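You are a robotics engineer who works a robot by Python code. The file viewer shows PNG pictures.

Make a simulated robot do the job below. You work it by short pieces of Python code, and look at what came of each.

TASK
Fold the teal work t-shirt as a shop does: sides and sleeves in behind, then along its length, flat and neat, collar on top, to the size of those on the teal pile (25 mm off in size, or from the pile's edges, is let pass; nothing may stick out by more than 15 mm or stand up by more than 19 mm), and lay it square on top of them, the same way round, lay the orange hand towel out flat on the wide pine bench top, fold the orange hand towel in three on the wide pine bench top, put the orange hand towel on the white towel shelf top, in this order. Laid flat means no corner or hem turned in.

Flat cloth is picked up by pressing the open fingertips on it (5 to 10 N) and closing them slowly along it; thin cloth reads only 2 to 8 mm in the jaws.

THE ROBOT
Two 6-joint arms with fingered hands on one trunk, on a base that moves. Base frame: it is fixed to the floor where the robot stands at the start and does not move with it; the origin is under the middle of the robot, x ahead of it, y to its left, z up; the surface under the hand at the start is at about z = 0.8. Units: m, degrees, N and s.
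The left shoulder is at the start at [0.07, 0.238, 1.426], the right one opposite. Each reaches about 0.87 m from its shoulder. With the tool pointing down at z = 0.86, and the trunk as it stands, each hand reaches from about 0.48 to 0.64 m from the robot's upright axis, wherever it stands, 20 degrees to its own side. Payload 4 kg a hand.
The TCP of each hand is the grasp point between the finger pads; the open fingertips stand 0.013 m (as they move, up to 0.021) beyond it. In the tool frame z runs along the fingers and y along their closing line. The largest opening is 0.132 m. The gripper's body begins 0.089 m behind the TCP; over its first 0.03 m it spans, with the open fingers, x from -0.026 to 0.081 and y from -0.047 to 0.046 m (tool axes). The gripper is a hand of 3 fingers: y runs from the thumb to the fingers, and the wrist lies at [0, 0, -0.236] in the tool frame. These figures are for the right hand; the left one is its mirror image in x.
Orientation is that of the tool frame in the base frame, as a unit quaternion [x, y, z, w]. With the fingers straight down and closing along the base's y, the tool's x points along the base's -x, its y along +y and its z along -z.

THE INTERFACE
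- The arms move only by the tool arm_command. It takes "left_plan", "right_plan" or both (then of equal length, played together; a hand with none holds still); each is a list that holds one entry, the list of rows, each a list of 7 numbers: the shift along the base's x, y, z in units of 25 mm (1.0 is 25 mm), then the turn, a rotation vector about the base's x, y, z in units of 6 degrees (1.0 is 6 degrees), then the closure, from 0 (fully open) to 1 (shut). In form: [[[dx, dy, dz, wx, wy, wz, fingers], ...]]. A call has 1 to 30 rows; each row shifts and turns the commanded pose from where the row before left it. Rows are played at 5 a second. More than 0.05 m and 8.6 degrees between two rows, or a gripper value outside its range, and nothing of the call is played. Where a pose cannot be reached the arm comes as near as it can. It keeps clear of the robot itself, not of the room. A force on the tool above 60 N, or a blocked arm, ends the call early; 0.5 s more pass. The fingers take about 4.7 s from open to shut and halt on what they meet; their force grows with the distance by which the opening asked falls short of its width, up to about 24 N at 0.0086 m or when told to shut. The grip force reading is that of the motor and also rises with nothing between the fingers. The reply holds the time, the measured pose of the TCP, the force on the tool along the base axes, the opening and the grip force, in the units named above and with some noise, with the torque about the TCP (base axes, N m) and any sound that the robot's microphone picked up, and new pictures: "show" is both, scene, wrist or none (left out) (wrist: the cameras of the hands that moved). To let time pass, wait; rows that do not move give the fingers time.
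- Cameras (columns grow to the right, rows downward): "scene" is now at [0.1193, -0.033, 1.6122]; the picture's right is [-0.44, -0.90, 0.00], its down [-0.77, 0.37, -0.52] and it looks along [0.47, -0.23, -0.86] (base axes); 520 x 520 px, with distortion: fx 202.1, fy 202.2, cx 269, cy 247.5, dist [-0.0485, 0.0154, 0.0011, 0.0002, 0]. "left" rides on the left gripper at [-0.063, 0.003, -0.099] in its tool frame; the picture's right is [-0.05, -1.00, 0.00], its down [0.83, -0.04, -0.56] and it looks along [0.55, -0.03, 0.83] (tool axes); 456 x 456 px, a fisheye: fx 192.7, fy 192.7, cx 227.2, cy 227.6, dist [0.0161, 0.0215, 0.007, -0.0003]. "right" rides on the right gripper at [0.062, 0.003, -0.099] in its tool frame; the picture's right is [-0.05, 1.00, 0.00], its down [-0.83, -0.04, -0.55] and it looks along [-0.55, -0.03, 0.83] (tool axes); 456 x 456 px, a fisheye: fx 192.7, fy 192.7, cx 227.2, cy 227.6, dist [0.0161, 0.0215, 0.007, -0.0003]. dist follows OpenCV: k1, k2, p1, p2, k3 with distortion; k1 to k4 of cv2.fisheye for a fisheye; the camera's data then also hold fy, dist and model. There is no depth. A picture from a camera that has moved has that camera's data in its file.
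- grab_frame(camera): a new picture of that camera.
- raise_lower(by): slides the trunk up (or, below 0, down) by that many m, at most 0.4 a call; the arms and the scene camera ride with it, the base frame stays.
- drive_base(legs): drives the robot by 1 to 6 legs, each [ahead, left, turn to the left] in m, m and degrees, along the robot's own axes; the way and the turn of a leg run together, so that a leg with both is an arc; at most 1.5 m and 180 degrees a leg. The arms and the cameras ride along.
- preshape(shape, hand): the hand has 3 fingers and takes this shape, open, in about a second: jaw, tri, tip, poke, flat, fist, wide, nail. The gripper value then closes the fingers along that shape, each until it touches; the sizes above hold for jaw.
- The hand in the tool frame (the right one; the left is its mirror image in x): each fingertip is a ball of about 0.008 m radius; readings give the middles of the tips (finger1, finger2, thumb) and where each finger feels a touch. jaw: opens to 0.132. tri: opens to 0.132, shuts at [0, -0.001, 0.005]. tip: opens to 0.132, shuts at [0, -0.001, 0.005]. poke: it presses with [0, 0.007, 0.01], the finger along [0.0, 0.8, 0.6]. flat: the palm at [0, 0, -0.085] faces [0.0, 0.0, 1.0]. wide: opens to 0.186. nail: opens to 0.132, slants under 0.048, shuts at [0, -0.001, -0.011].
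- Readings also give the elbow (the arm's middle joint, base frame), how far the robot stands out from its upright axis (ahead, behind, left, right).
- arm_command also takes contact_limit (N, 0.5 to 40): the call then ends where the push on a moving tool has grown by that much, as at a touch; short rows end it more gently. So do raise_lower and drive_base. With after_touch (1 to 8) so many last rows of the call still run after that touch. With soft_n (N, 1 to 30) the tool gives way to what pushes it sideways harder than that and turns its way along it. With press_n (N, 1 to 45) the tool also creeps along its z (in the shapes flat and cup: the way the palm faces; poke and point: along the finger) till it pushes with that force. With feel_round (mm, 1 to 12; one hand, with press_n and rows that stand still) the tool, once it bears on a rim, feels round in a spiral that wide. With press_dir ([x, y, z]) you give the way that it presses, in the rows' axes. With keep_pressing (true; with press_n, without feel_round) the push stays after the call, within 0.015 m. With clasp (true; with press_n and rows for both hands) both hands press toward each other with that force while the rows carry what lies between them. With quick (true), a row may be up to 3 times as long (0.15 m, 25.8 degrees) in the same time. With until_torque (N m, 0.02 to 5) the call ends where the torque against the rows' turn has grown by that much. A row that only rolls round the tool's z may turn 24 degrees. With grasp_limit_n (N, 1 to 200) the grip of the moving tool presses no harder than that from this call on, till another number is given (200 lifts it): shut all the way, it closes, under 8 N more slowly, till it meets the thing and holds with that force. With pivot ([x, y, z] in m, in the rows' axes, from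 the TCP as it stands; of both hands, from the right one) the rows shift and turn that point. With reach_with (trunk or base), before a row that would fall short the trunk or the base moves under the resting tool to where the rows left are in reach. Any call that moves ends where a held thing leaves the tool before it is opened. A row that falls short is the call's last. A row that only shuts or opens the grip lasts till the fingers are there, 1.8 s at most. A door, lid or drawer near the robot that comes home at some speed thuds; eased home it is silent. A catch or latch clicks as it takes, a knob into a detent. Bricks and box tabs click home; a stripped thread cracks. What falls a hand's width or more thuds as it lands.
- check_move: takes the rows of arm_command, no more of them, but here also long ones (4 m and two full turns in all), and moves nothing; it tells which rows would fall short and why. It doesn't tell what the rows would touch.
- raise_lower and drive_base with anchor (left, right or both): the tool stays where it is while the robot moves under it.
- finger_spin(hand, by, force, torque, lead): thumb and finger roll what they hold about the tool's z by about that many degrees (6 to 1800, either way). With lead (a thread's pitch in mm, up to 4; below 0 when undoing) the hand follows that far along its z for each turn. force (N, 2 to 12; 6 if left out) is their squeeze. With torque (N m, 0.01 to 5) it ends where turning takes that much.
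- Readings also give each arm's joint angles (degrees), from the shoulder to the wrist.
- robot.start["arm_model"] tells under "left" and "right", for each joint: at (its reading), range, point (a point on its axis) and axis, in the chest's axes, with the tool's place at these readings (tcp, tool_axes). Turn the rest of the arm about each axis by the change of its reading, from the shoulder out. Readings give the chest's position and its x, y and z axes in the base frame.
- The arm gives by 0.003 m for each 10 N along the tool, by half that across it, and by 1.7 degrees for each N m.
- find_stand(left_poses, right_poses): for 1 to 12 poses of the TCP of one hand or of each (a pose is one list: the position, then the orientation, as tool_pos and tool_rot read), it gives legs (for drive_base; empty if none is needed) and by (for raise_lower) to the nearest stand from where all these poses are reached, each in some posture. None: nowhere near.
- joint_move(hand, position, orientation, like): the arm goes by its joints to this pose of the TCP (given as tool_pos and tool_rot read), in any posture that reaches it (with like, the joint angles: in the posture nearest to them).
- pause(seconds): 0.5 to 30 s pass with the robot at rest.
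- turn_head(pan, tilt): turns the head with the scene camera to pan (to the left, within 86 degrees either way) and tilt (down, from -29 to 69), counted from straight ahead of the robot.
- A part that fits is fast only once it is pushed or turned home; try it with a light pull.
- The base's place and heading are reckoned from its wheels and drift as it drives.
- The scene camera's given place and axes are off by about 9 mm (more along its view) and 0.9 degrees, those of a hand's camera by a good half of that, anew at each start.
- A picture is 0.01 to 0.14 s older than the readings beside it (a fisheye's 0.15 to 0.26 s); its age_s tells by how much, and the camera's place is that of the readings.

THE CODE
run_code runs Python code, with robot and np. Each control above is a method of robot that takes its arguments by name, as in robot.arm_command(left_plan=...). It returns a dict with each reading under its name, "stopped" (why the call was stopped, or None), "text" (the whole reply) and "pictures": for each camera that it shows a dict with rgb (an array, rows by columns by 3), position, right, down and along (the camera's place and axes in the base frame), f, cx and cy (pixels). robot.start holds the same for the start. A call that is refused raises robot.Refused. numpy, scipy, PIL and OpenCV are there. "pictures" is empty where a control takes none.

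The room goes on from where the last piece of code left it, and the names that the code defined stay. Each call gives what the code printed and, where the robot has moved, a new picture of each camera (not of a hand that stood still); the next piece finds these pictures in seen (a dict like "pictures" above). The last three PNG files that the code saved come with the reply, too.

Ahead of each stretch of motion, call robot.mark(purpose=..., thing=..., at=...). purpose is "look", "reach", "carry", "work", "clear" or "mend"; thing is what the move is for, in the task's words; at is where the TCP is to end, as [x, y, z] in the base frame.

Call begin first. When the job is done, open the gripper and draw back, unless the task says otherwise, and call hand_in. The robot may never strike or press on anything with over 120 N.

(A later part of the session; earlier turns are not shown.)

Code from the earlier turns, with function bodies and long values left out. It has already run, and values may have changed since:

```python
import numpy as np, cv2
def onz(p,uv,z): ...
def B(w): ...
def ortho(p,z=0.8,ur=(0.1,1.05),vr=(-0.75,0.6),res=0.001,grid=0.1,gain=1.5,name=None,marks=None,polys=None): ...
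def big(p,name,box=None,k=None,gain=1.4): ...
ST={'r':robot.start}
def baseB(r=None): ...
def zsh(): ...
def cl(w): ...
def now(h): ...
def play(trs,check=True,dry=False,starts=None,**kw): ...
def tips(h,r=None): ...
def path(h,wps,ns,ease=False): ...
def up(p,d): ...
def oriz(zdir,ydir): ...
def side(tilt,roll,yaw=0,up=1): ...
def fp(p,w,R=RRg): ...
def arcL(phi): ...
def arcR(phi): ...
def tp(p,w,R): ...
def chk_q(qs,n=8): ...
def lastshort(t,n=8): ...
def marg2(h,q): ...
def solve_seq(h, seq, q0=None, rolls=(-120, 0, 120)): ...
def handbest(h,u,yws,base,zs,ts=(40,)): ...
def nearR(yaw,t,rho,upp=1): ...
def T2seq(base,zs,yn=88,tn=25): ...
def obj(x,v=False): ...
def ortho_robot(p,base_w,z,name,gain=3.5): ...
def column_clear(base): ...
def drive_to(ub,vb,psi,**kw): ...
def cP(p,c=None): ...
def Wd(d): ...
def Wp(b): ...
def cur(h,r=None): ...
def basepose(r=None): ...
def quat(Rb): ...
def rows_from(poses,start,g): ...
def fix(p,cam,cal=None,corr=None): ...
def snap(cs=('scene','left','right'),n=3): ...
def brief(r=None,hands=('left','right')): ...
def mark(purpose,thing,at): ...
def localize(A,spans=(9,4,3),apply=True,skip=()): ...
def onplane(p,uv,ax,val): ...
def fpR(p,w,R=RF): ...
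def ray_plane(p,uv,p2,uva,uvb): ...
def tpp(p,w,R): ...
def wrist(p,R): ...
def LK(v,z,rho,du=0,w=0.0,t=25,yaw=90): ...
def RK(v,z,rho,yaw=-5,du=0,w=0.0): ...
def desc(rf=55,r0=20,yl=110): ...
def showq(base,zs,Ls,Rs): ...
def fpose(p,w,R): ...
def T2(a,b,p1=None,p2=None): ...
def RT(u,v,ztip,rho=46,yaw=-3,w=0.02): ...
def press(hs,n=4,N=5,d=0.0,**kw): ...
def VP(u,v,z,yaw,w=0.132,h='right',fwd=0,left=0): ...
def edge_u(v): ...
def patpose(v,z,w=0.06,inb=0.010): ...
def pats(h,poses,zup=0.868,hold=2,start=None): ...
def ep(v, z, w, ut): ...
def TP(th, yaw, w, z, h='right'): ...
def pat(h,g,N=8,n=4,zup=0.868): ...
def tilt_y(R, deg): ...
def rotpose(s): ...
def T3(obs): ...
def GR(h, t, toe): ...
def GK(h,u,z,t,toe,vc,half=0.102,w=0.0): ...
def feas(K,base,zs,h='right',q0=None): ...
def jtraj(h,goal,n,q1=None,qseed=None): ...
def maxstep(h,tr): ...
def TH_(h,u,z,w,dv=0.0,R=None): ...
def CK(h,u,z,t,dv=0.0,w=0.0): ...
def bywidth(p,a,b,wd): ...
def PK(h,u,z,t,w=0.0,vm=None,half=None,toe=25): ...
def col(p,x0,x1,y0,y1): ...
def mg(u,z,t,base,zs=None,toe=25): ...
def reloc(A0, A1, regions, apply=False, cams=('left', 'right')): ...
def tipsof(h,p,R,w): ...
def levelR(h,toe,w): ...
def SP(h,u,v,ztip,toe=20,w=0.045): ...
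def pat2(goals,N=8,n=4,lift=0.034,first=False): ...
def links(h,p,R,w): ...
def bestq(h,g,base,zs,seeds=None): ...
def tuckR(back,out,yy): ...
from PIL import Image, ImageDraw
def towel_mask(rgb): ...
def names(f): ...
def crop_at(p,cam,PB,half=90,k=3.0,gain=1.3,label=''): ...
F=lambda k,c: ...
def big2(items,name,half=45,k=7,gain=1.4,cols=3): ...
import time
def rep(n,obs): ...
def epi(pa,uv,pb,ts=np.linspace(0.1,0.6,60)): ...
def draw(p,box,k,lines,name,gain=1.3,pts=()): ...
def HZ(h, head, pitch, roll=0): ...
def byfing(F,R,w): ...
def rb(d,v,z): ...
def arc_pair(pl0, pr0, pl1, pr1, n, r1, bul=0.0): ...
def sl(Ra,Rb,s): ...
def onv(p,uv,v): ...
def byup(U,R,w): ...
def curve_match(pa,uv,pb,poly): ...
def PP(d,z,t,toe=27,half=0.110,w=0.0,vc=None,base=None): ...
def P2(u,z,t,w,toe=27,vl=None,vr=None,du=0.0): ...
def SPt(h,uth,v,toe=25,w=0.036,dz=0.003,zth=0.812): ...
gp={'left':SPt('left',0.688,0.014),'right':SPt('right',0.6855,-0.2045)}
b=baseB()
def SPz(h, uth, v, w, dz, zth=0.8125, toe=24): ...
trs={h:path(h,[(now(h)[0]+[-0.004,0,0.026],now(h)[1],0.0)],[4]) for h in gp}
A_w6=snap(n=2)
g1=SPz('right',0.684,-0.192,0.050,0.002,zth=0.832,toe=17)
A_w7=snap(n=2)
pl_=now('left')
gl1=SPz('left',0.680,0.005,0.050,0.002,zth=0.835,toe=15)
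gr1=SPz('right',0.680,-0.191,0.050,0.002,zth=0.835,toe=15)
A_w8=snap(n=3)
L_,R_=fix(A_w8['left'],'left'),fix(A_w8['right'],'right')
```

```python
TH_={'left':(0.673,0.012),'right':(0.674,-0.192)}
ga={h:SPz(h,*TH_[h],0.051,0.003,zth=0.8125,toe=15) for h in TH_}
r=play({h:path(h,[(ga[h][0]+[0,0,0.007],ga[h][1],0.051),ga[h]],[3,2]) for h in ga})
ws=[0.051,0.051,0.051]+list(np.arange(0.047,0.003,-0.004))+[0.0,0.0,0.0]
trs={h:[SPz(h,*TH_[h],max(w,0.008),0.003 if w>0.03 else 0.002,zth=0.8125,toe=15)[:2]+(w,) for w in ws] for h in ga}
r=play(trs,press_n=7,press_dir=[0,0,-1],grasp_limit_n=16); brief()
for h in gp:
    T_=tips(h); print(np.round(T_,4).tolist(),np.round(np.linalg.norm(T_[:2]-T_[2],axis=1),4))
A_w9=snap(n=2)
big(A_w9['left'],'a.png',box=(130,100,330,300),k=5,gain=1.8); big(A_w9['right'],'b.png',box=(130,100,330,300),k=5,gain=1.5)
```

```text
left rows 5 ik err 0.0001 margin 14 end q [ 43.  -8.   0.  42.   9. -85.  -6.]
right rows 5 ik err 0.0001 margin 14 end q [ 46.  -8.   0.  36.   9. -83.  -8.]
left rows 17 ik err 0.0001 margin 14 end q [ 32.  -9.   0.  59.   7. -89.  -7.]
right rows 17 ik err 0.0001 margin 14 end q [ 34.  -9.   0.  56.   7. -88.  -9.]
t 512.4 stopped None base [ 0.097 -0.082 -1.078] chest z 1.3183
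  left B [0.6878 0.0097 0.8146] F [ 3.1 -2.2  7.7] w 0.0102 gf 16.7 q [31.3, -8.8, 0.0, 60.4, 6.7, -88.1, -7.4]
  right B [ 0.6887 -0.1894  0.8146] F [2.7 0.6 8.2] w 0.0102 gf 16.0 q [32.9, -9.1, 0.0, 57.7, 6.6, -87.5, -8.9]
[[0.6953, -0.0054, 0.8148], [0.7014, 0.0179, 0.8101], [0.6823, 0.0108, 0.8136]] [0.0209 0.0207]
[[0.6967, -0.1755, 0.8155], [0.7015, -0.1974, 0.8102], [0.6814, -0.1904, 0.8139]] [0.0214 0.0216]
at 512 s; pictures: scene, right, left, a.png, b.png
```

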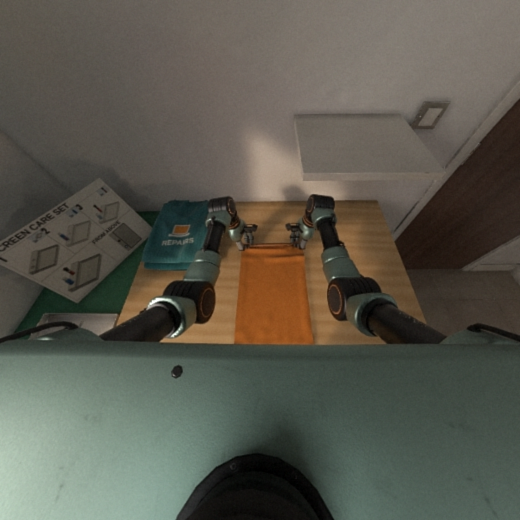

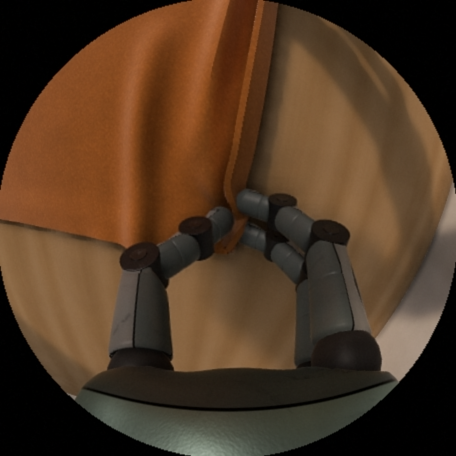

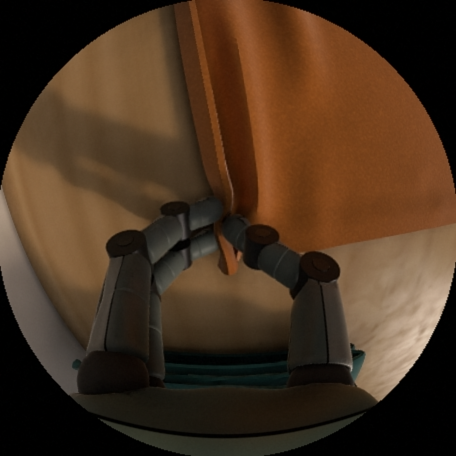

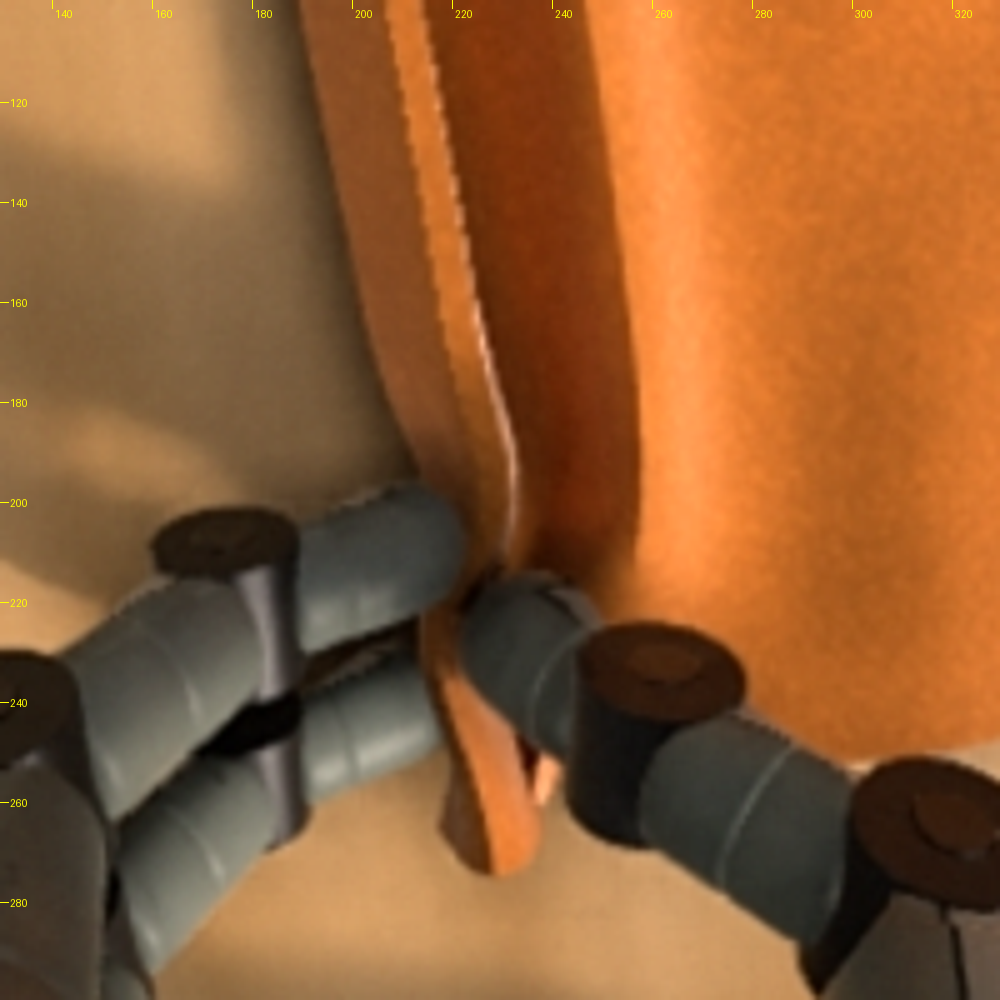

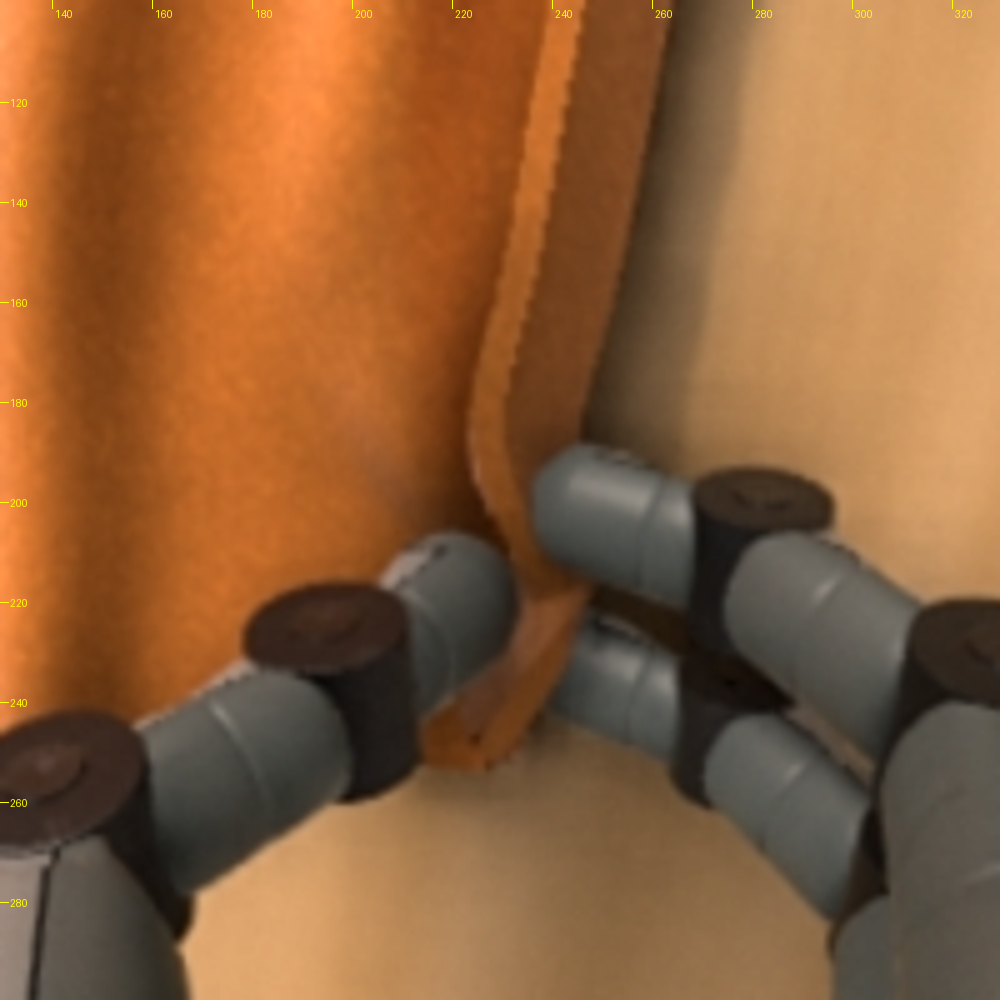

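```python
st={h:now(h) for h in ('left','right')}
arc=[(0.682,0.838,0.03),(0.660,0.870,0.12),(0.625,0.895,0.28),(0.580,0.905,0.48),(0.535,0.896,0.68),(0.497,0.874,0.86),(0.470,0.846,1.0)]
ns=[3,2,2,2,2,2,3]
trs={}
for h in st:
    Re=GR(h,68,34)
    wps=[(np.array([u,st[h][0][1]+0.0035*s,z]),sl(st[h][1],Re,s),0.0) for u,z,s in arc]
    trs[h]=path(h,wps,ns)
mark('work','orange hand towel',np.array([0.452,0.013,0.826]))
r=play(trs); brief()
for h in gp:
    T_=tips(h); print(np.round(T_,4).tolist(),np.round(np.linalg.norm(T_[:2]-T_[2],axis=1),4))
A_x0=snap(n=3)
big(A_x0['left'],'a.png',k=2,gain=1.8); big(A_x0['right'],'b.png',k=2,gain=1.5); big(A_x0['scene'],'c.png',box=(200,240,350,350),k=6,gain=1.4)
```

```text
left rows 16 ik err 0.0001 margin 10 end q [-19.  -4.   0. 120.  28. -84. -18.]
right rows 16 ik err 0.0001 margin 10 end q [-18.  -5.   0. 119.  28. -86. -20.]
left hand would fall short: row 7, 8, 9, 10, 11, 12, 13, 14, 15, 16 (row 7: the arm would meet the robot's body; short by 0.016 m and 1.0 degrees; another posture of the arm reaches the last pose; with reach_with the robot looks for a place from which the rows are in reach)
right hand would fall short: row 7, 8, 9, 10, 11, 12, 13, 14, 15, 16 (row 7: the arm would meet the robot's body; short by 0.016 m and 1.0 degrees; another posture of the arm reaches the last pose; with reach_with the robot looks for a place from which the rows are in reach)
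left fingertips at the last pose, as now bent (base frame): [[0.441, -0.216, 0.847], [0.458, -0.202, 0.838], [0.437, -0.198, 0.838]]
right fingertips at the last pose, as now bent (base frame): [[0.366, -0.372, 0.847], [0.364, -0.394, 0.837], [0.348, -0.38, 0.837]]
t 512.4 stopped None base [ 0.097 -0.082 -1.078] chest z 1.3183
  left B [0.6878 0.0097 0.8146] F [ 3.1 -2.2  7.7] w 0.0102 gf 16.7 q [31.3, -8.8, 0.0, 60.4, 6.7, -88.1, -7.4]
  right B [ 0.6887 -0.1894  0.8146] F [2.7 0.6 8.2] w 0.0102 gf 16.0 q [32.9, -9.1, 0.0, 57.7, 6.6, -87.5, -8.9]
[[0.6953, -0.0054, 0.8148], [0.7014, 0.0179, 0.8101], [0.6823, 0.0108, 0.8136]] [0.0209 0.0207]
[[0.6967, -0.1755, 0.8155], [0.7015, -0.1974, 0.8102], [0.6814, -0.1904, 0.8139]] [0.0214 0.0216]
at 512 s; pictures: scene, a.png, b.png, c.png
```

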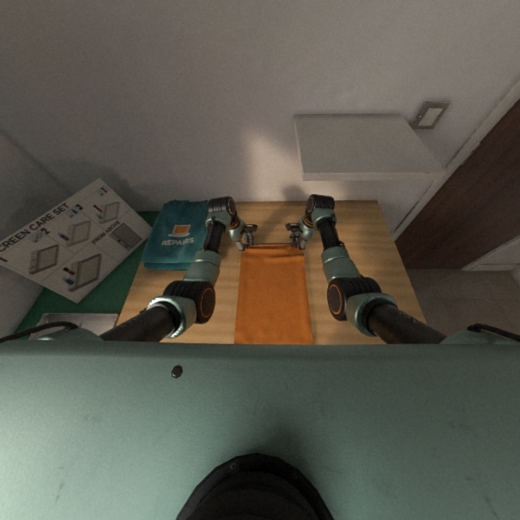

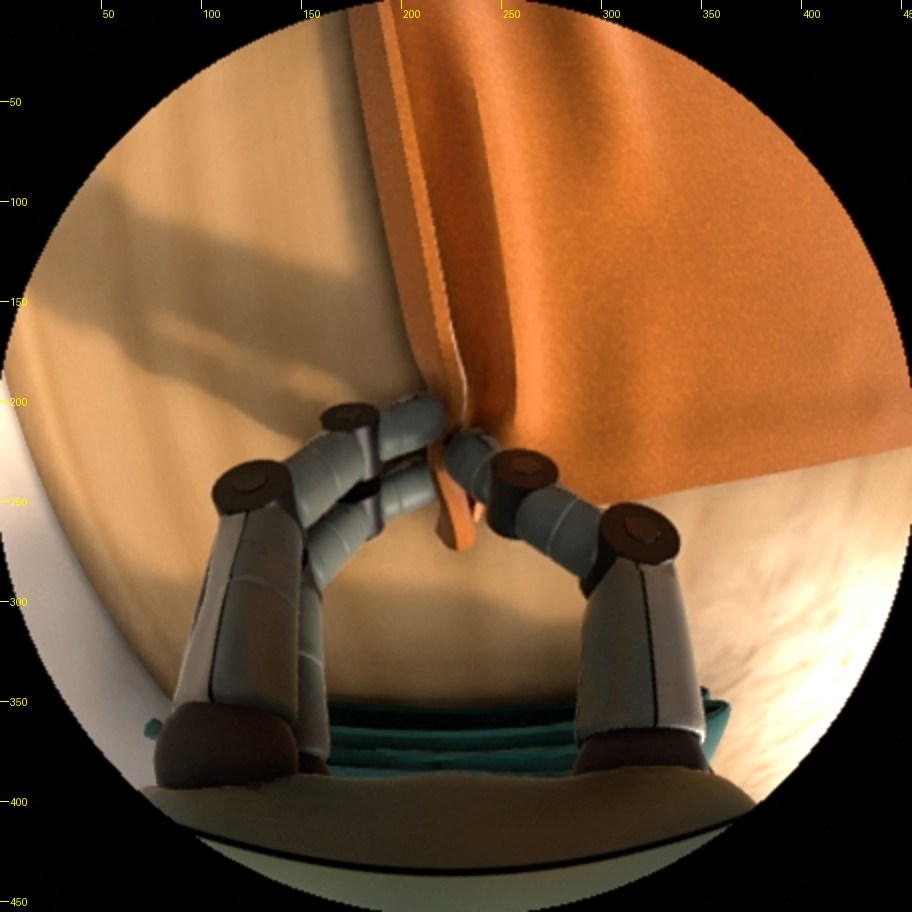

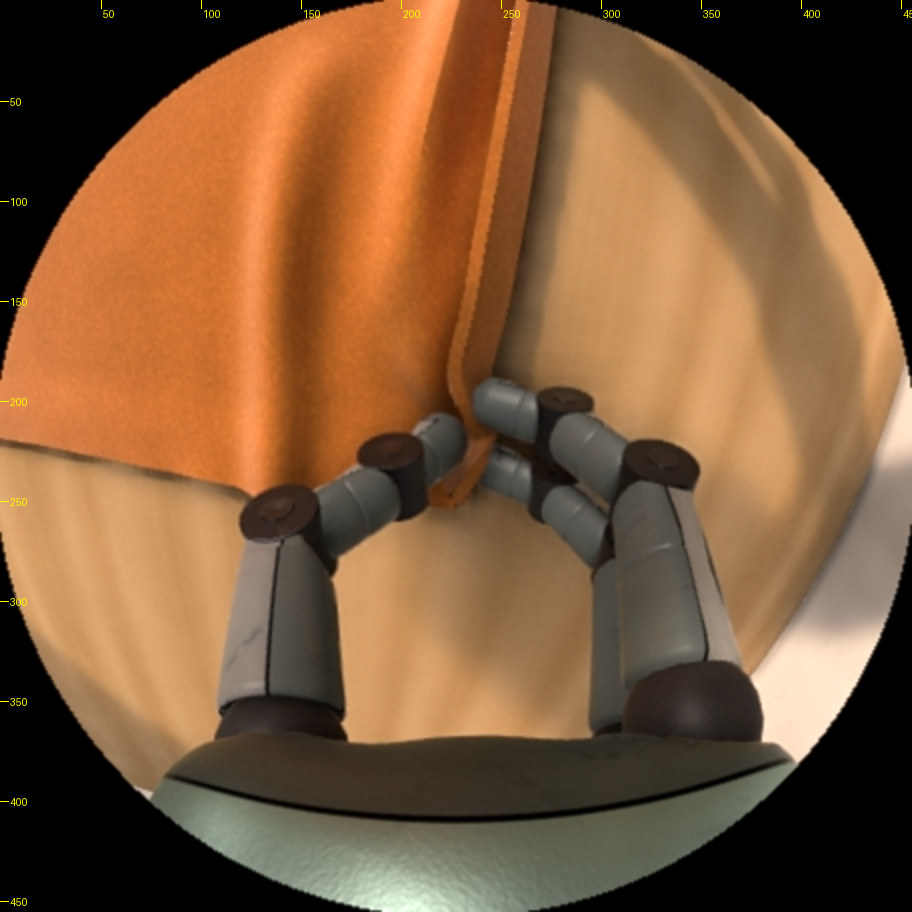

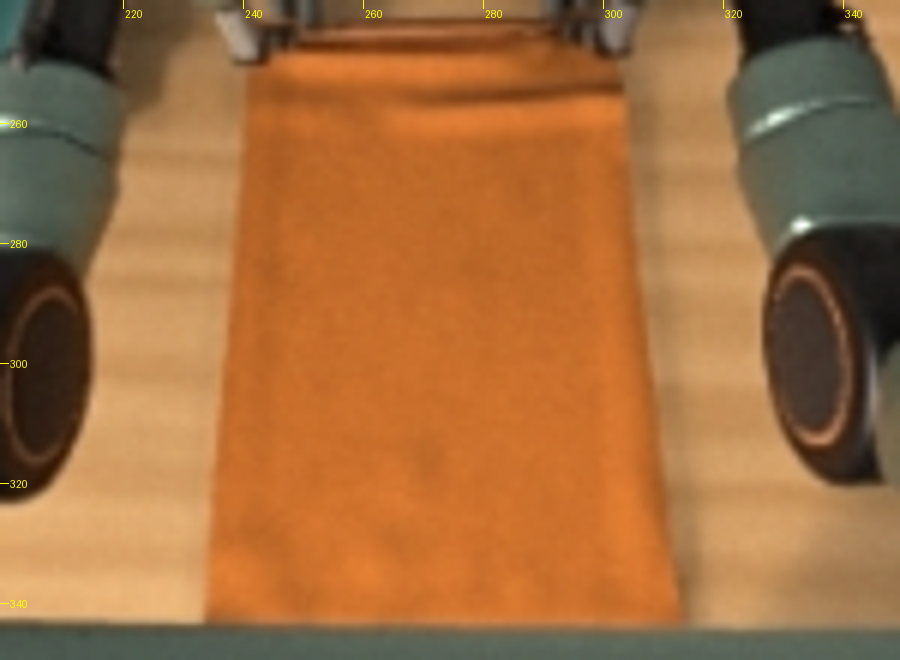

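```python
trs={h:path(h,[(np.array([0.688,st[h][0][1],0.840]),sl(st[h][1],GR(h,76,24),0.2),0.0),(np.array([0.686,st[h][0][1],0.882]),GR(h,76,24),0.0)],[3,4]) for h in st}
r=play(trs); brief()
ok=all(ST['r'][h+'_gripper_force']>8 for h in st) and r is not None and not r['stopped']
print(ok)
if ok:
    r=drive_to(b[0]-0.195,b[1]+0.004,-0.6); brief()
for h in gp:
    T_=tips(h); print(np.round(T_,4).tolist(),np.round(np.linalg.norm(T_[:2]-T_[2],axis=1),4))
A_x0=snap(n=3)
localize(A_x0,apply=False)
big(A_x0['left'],'a.png',k=2,gain=1.8); big(A_x0['right'],'b.png',k=2,gain=1.5); big(A_x0['scene'],'c.png',box=(200,190,350,350),k=6,gain=1.4)
```

```text
left rows 7 ik err 0.0001 margin 14 end q [ 24.  -7.   0.  81.  16. -92.  -6.]
right rows 7 ik err 0.0001 margin 14 end q [ 26.  -7.   0.  79.  16. -92.  -8.]
t 514.4 stopped None base [ 0.097 -0.082 -1.078] chest z 1.3182
  left B [0.6838 0.0103 0.8771] F [ 0.  -0.3 -0.9] w 0.0054 gf 7.0 q [23.3, -6.7, 0.0, 82.1, 15.8, -92.8, -5.7]
  right B [ 0.6838 -0.1902  0.8766] F [ 1.1 -0.2 -0.7] w 0.0026 gf 6.8 q [24.6, -6.8, 0.0, 79.9, 16.0, -92.9, -7.7]
False
[[0.6906, -0.0035, 0.8801], [0.6969, 0.0179, 0.8705], [0.6778, 0.0113, 0.8736]] [0.0206 0.0204]
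[[0.6913, -0.1754, 0.8776], [0.6957, -0.1982, 0.8705], [0.677, -0.1903, 0.8717]] [0.0215 0.0204]
corr 3.79 [-0.018  0.011  0.   ] [('scene', 'back', 5, -1.9), ('scene', 'left', 9, 0.0), ('scene', 'right', 7, 0.3), ('right', 'back', 5, 1.5)]
at 515 s; pictures: scene, right, left, a.png, b.png, c.png
```

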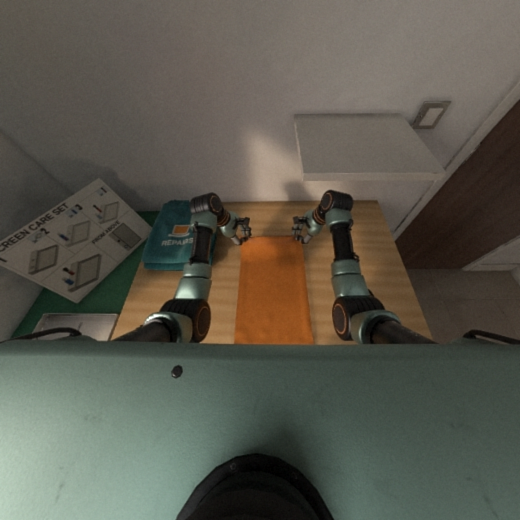

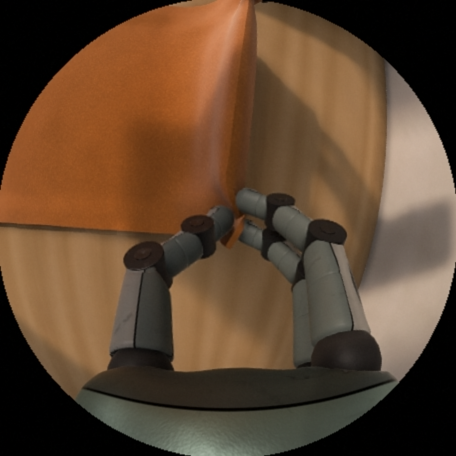

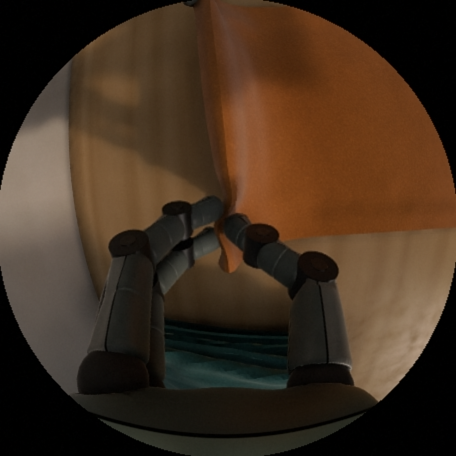

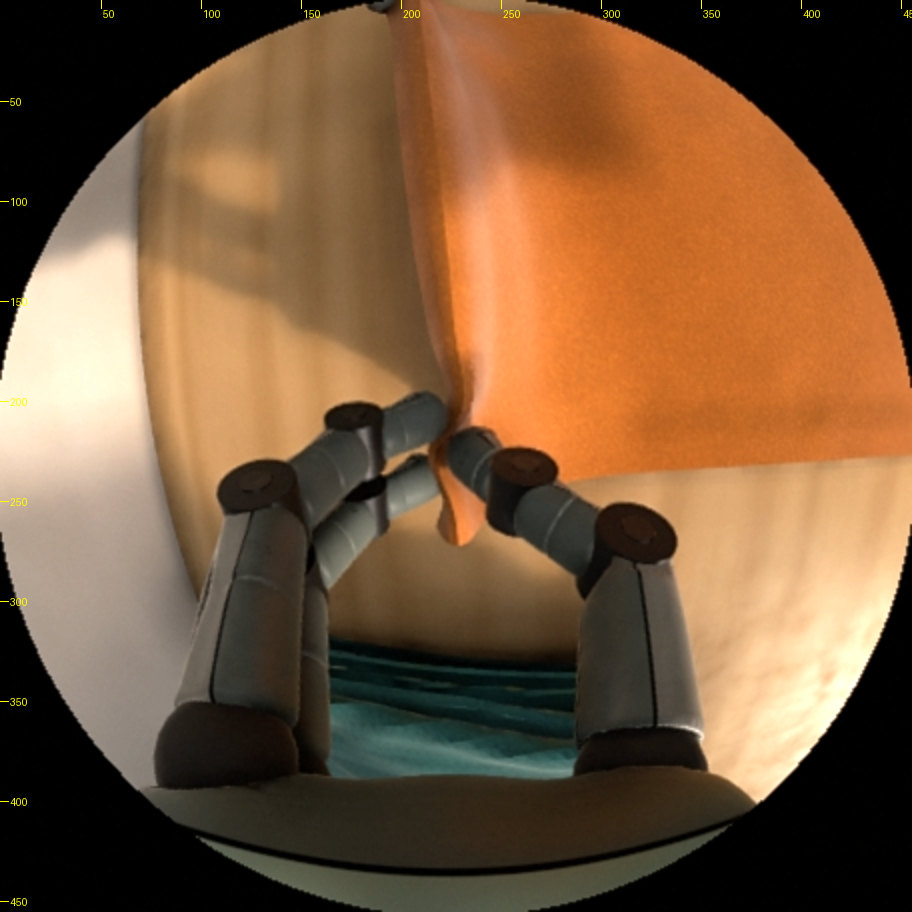

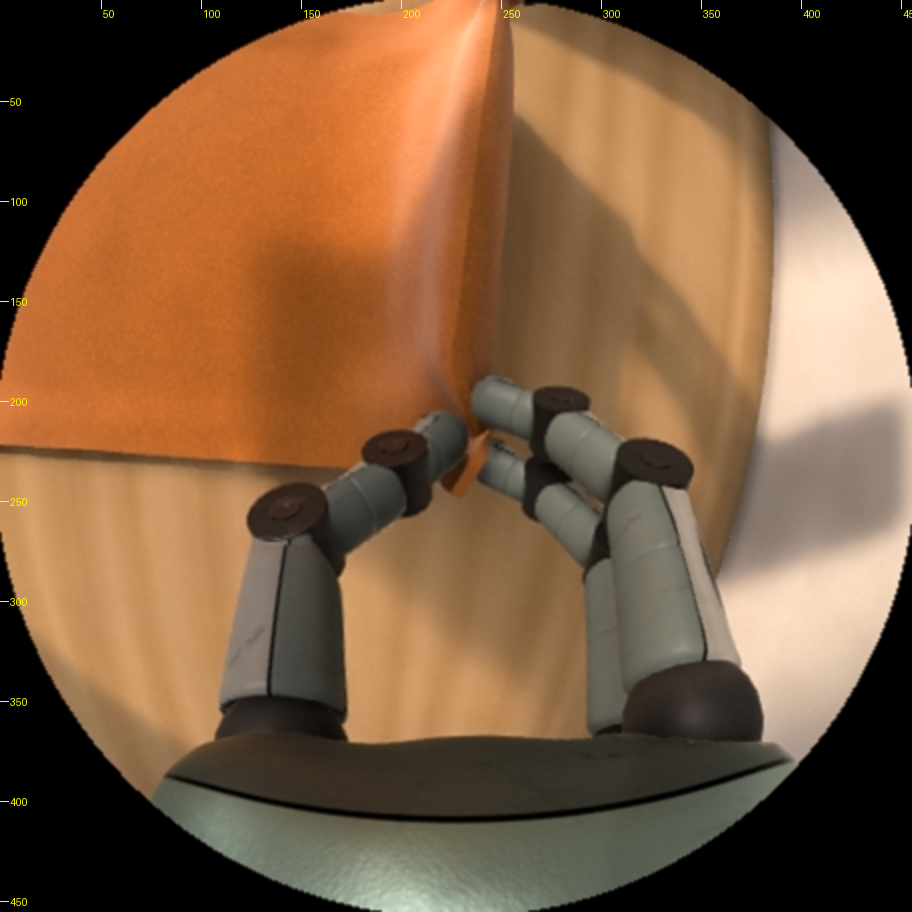

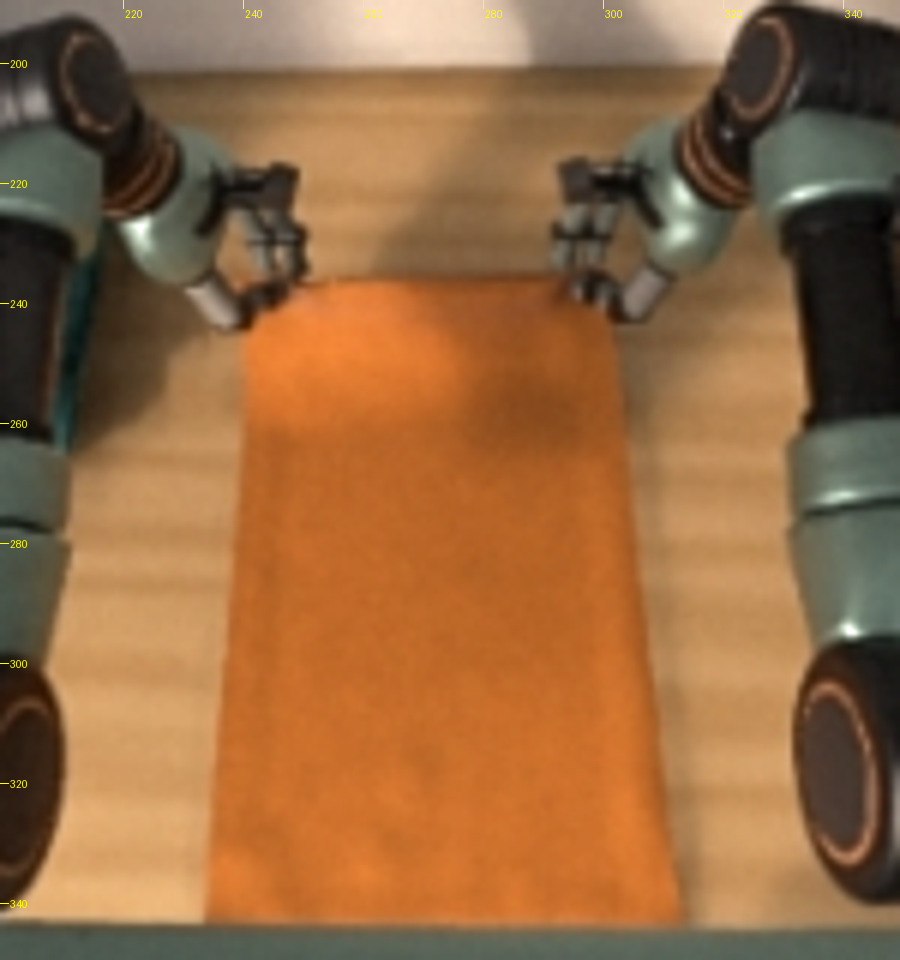

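```python
r=drive_to(b[0]-0.195,b[1]+0.004,-0.6); brief()
for h in gp:
    T_=tips(h); print(np.round(T_,4).tolist(),np.round(np.linalg.norm(T_[:2]-T_[2],axis=1),4))
A_x0=snap(n=3)
localize(A_x0,apply=False)
big(A_x0['left'],'a.png',k=2,gain=1.8); big(A_x0['right'],'b.png',k=2,gain=1.5); big(A_x0['scene'],'c.png',box=(200,190,350,350),k=6,gain=1.4)
```

```text
leg [-0.195  0.001  0.478]
None [-0.097 -0.08  -0.778]
t 516.7 stopped None base [-0.097 -0.08  -0.778] chest z 1.3182
  left B [0.4878 0.0163 0.8766] F [ 0.2 -0.5 -1. ] w 0.0045 gf 7.1 q [23.2, -6.6, 0.0, 82.1, 15.8, -92.6, -5.8]
  right B [ 0.4884 -0.1844  0.8763] F [ 1.  -0.1 -0.8] w 0.0022 gf 7.2 q [24.7, -6.9, 0.0, 79.8, 16.0, -92.8, -7.7]
[[0.4946, 0.0021, 0.8781], [0.501, 0.0238, 0.87], [0.4819, 0.0172, 0.8731]] [0.0204 0.0204]
[[0.4959, -0.1696, 0.8773], [0.5003, -0.1924, 0.8702], [0.4816, -0.1845, 0.8714]] [0.0215 0.0204]
corr 4.05 [-0.0175  0.0106  0.    ] [('scene', 'front', 38, 0.8), ('scene', 'back', 22, -4.6), ('scene', 'left', 13, -1.1), ('scene', 'right', 19, 0.3), ('left', 'front', 9, -0.3), ('left', 'back', 9, -9.0), ('right', 'front', 9, 1.1), ('right', 'back', 18, -4.0)]
at 517 s; pictures: scene, right, left, a.png, b.png, c.png
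```

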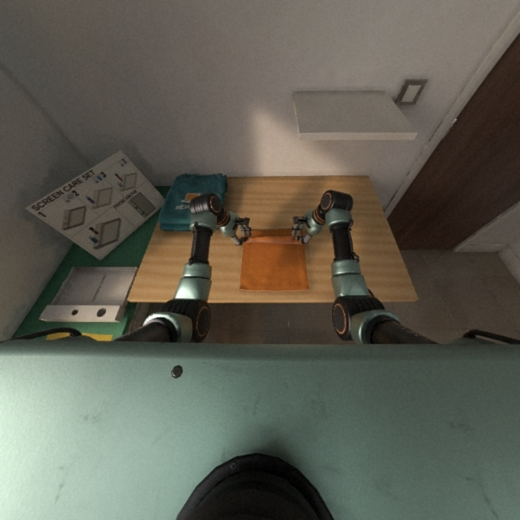

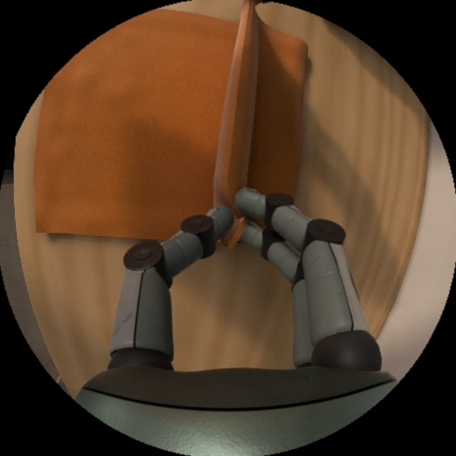

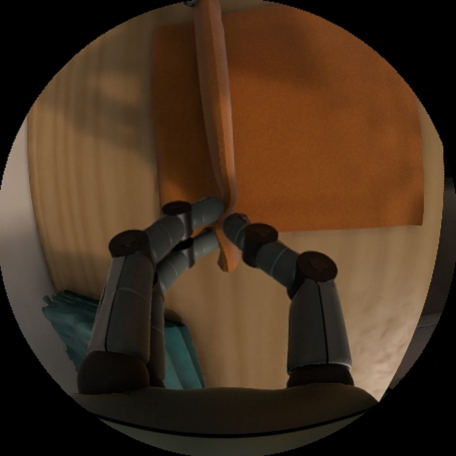

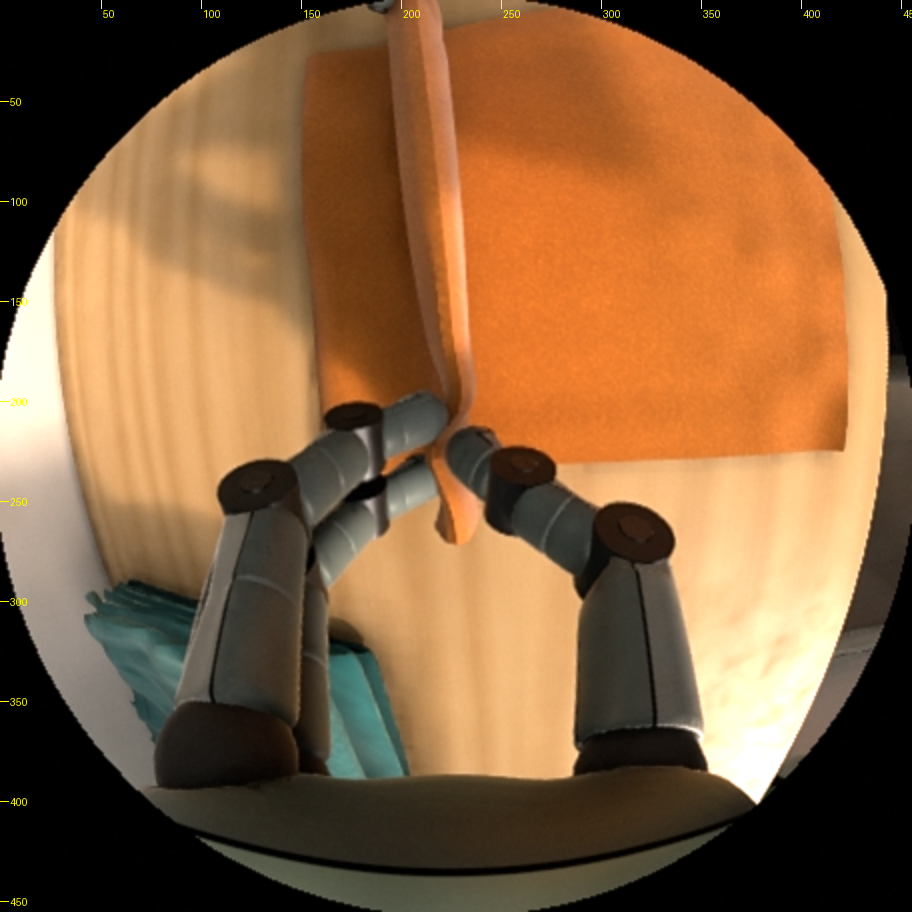

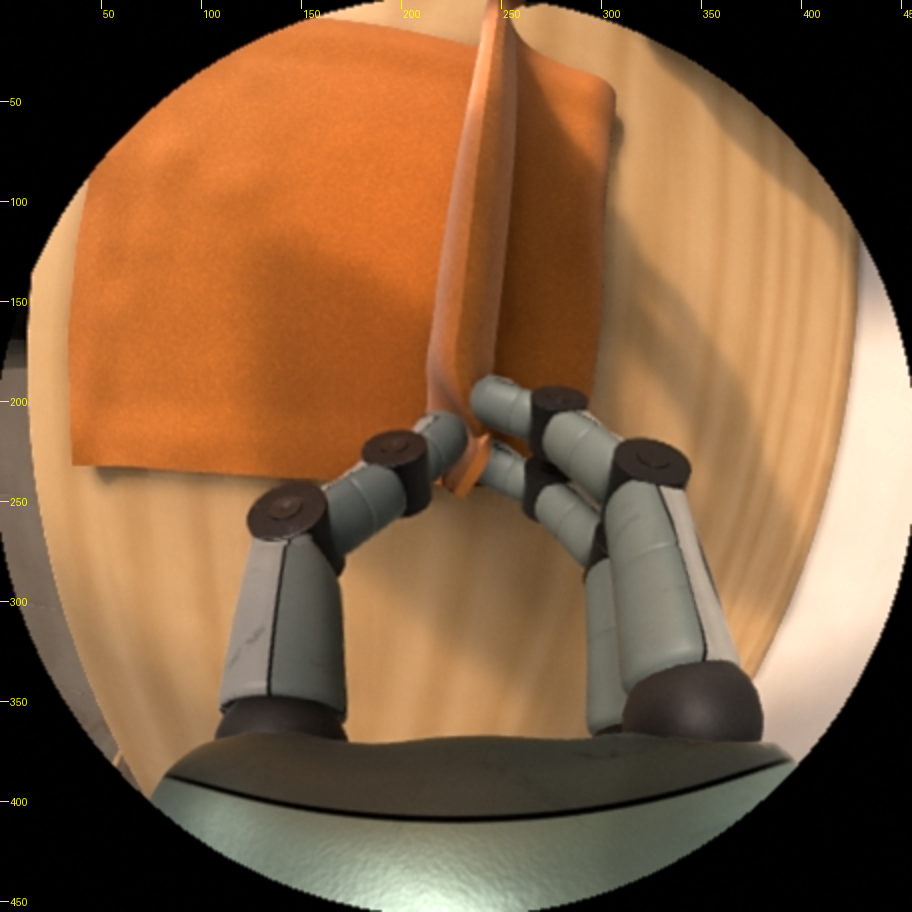

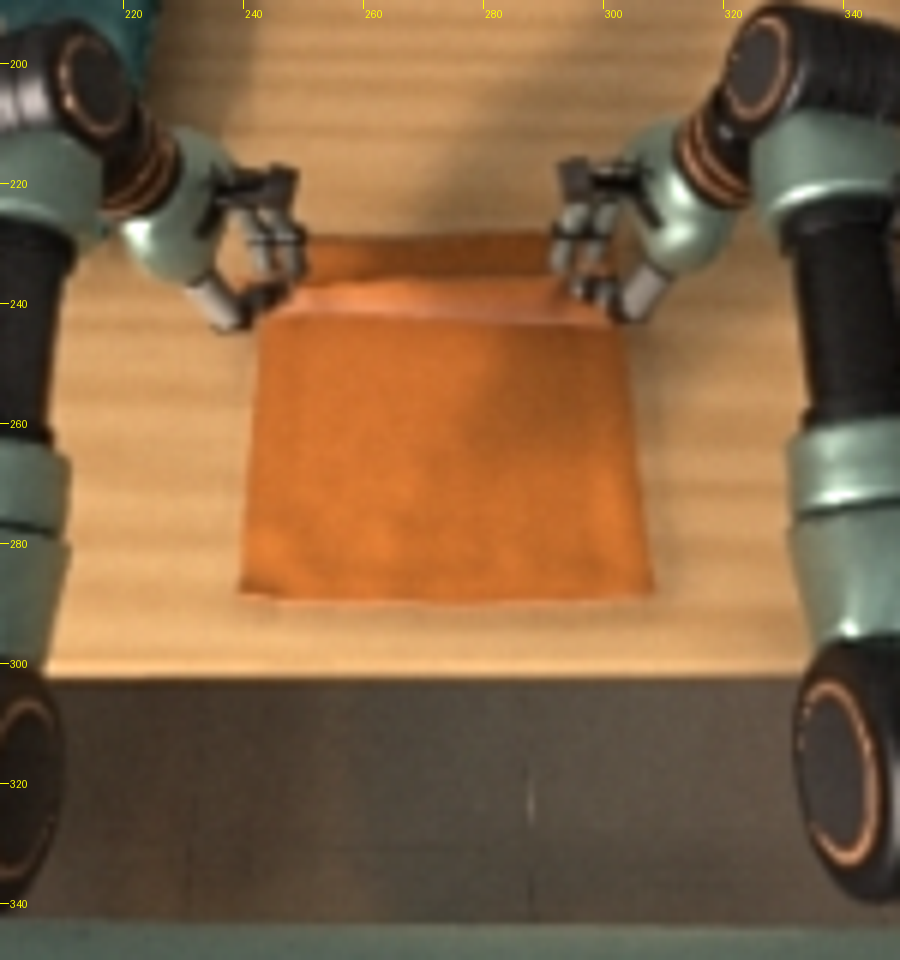

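```python
localize(A_x0,apply=True); b=baseB(); print(b)
A_x0=snap(n=3)
S_,L_,R_=[fix(A_x0[c],c) for c in ('scene','left','right')]
def two(name,z,ur,vr,res=0.0006,grid=0.02,ps=None,g=(1.8,1.5)):
    ps=ps or (L_,R_); ims=[]
    for p,g_ in zip(ps,g):
        ortho(p,z=z,ur=ur,vr=vr,res=res,grid=grid,gain=g_,name='_t.png'); ims.append(np.array(Image.open('_t.png').convert('RGB')))
    Image.fromarray(np.hstack(ims)).save(name)
print('NL',T3([(L_,(422,224)),(S_,(239.3,288))]),'NR',T3([(R_,(35.5,231.7)),(S_,(308.3,288.3))]))
print(np.round(B(onz(L_,(422,224),0.806)),4),np.round(B(onz(R_,(35.5,231.7),0.806)),4))
brief()
two('a.png',0.804,(0.24,0.66),(-0.27,0.09))
```

```text
corr 4.05 [-0.0175  0.0106  0.    ] [('scene', 'front', 38, 0.8), ('scene', 'back', 22, -4.6), ('scene', 'left', 13, -1.1), ('scene', 'right', 19, 0.3), ('left', 'front', 9, -0.3), ('left', 'back', 9, -9.0), ('right', 'front', 9, 1.1), ('right', 'back', 18, -4.0)]
(np.float64(-0.09902789587069413), np.float64(-0.08020026060090509), np.float64(-0.14826097397059712))
NL (array([0.2992, 0.0423, 0.8134]), array([0.4, 0.4])) NR (array([ 0.2987, -0.2146,  0.81  ]), array([2.8, 2.8]))
[[0.2924 0.0445 0.806 ]] [[ 0.295  -0.2187  0.806 ]]
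t 516.7 stopped None base [-0.099 -0.08  -0.148] chest z 1.3182
  left B [0.4851 0.0224 0.8766] F [ 0.2 -0.5 -1. ] w 0.0045 gf 7.1 q [23.2, -6.6, 0.0, 82.1, 15.8, -92.6, -5.8]
  right B [ 0.4879 -0.1782  0.8763] F [ 1.  -0.1 -0.8] w 0.0022 gf 7.2 q [24.7, -6.9, 0.0, 79.8, 16.0, -92.8, -7.7]
at 517 s; pictures: _t.png, a.png
```

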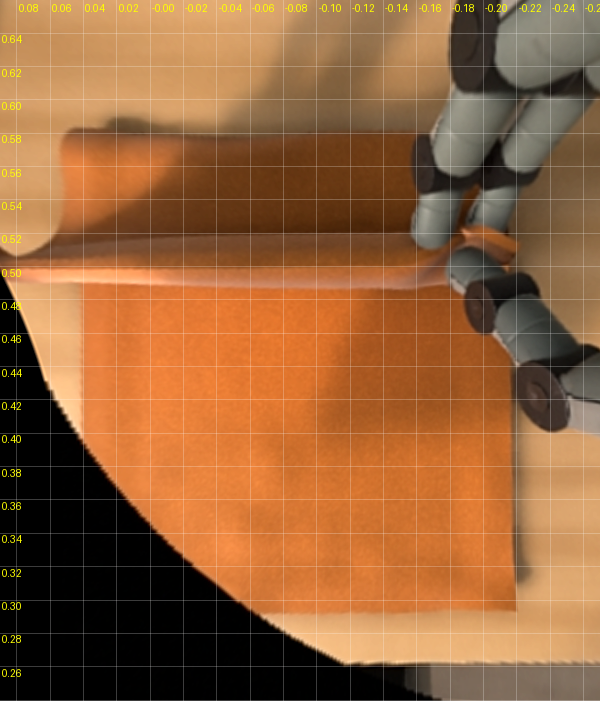

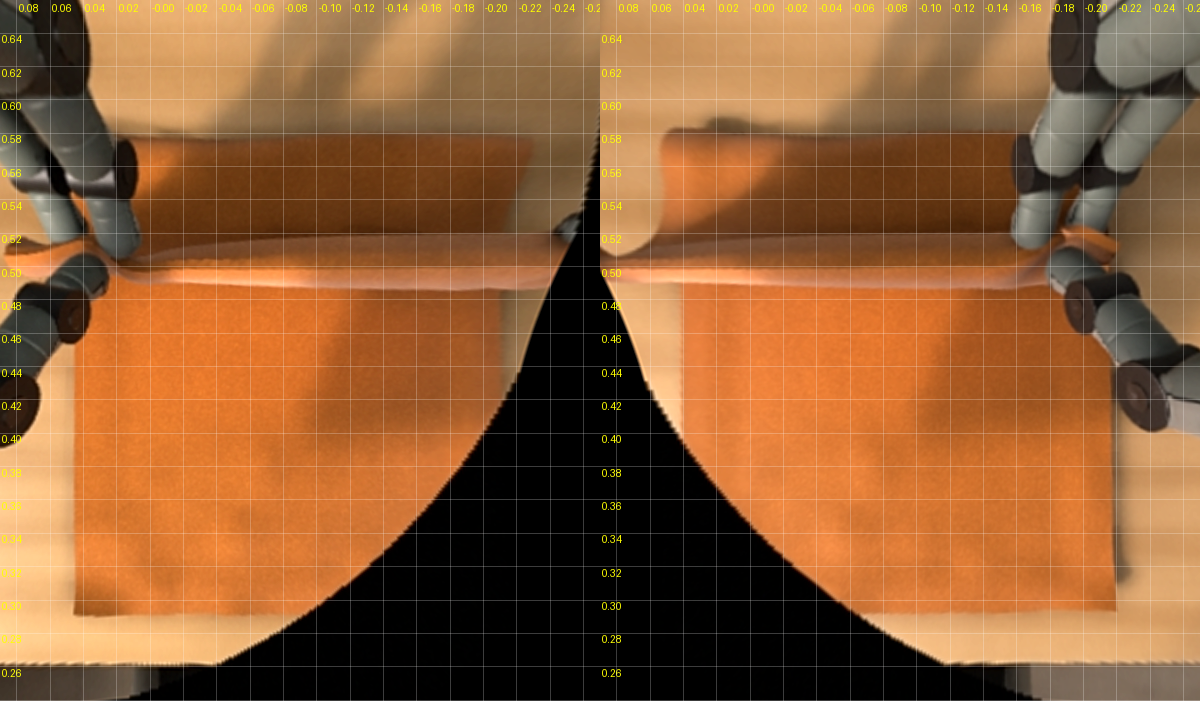

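```python
vL,vR=0.0224-0.008,-0.1782-0.008
k=P2(0.490,0.834,62,0.0,toe=27,du=-0.001)
r=play({h:path(h,[k[h]],[6],ease=True) for h in k}); brief()
A_x1=snap(n=3)
S_,L_,R_=[fix(A_x1[c],c) for c in ('scene','left','right')]
two('a.png',0.812,(0.36,0.66),(-0.27,0.09))
big(A_x1['left'],'b.png',box=(40,0,360,320),k=3,gain=1.8); big(A_x1['right'],'c.png',box=(100,0,420,320),k=3,gain=1.5)
```

```text
left rows 6 ik err 0.0 margin 17 end q [ 15.  -6.   0.  82.  20. -73. -17.]
right rows 6 ik err 0.0 margin 16 end q [ 15.  -5.   0.  82.  22. -73. -18.]
t 518.5 stopped None base [-0.099 -0.08  -0.148] chest z 1.3183
  left B [0.4882 0.014  0.8342] F [-0.7 -0.3 -0.5] w 0.0045 gf 6.7 q [13.6, -6.4, 0.0, 83.9, 19.9, -73.1, -17.2]
  right B [ 0.4911 -0.186   0.8342] F [ 1.1 -0.3 -0.5] w 0.0026 gf 7.4 q [14.6, -4.5, 0.0, 82.9, 22.1, -73.5, -17.6]
at 518 s; pictures: scene, right, left, a.png, b.png, c.png
```

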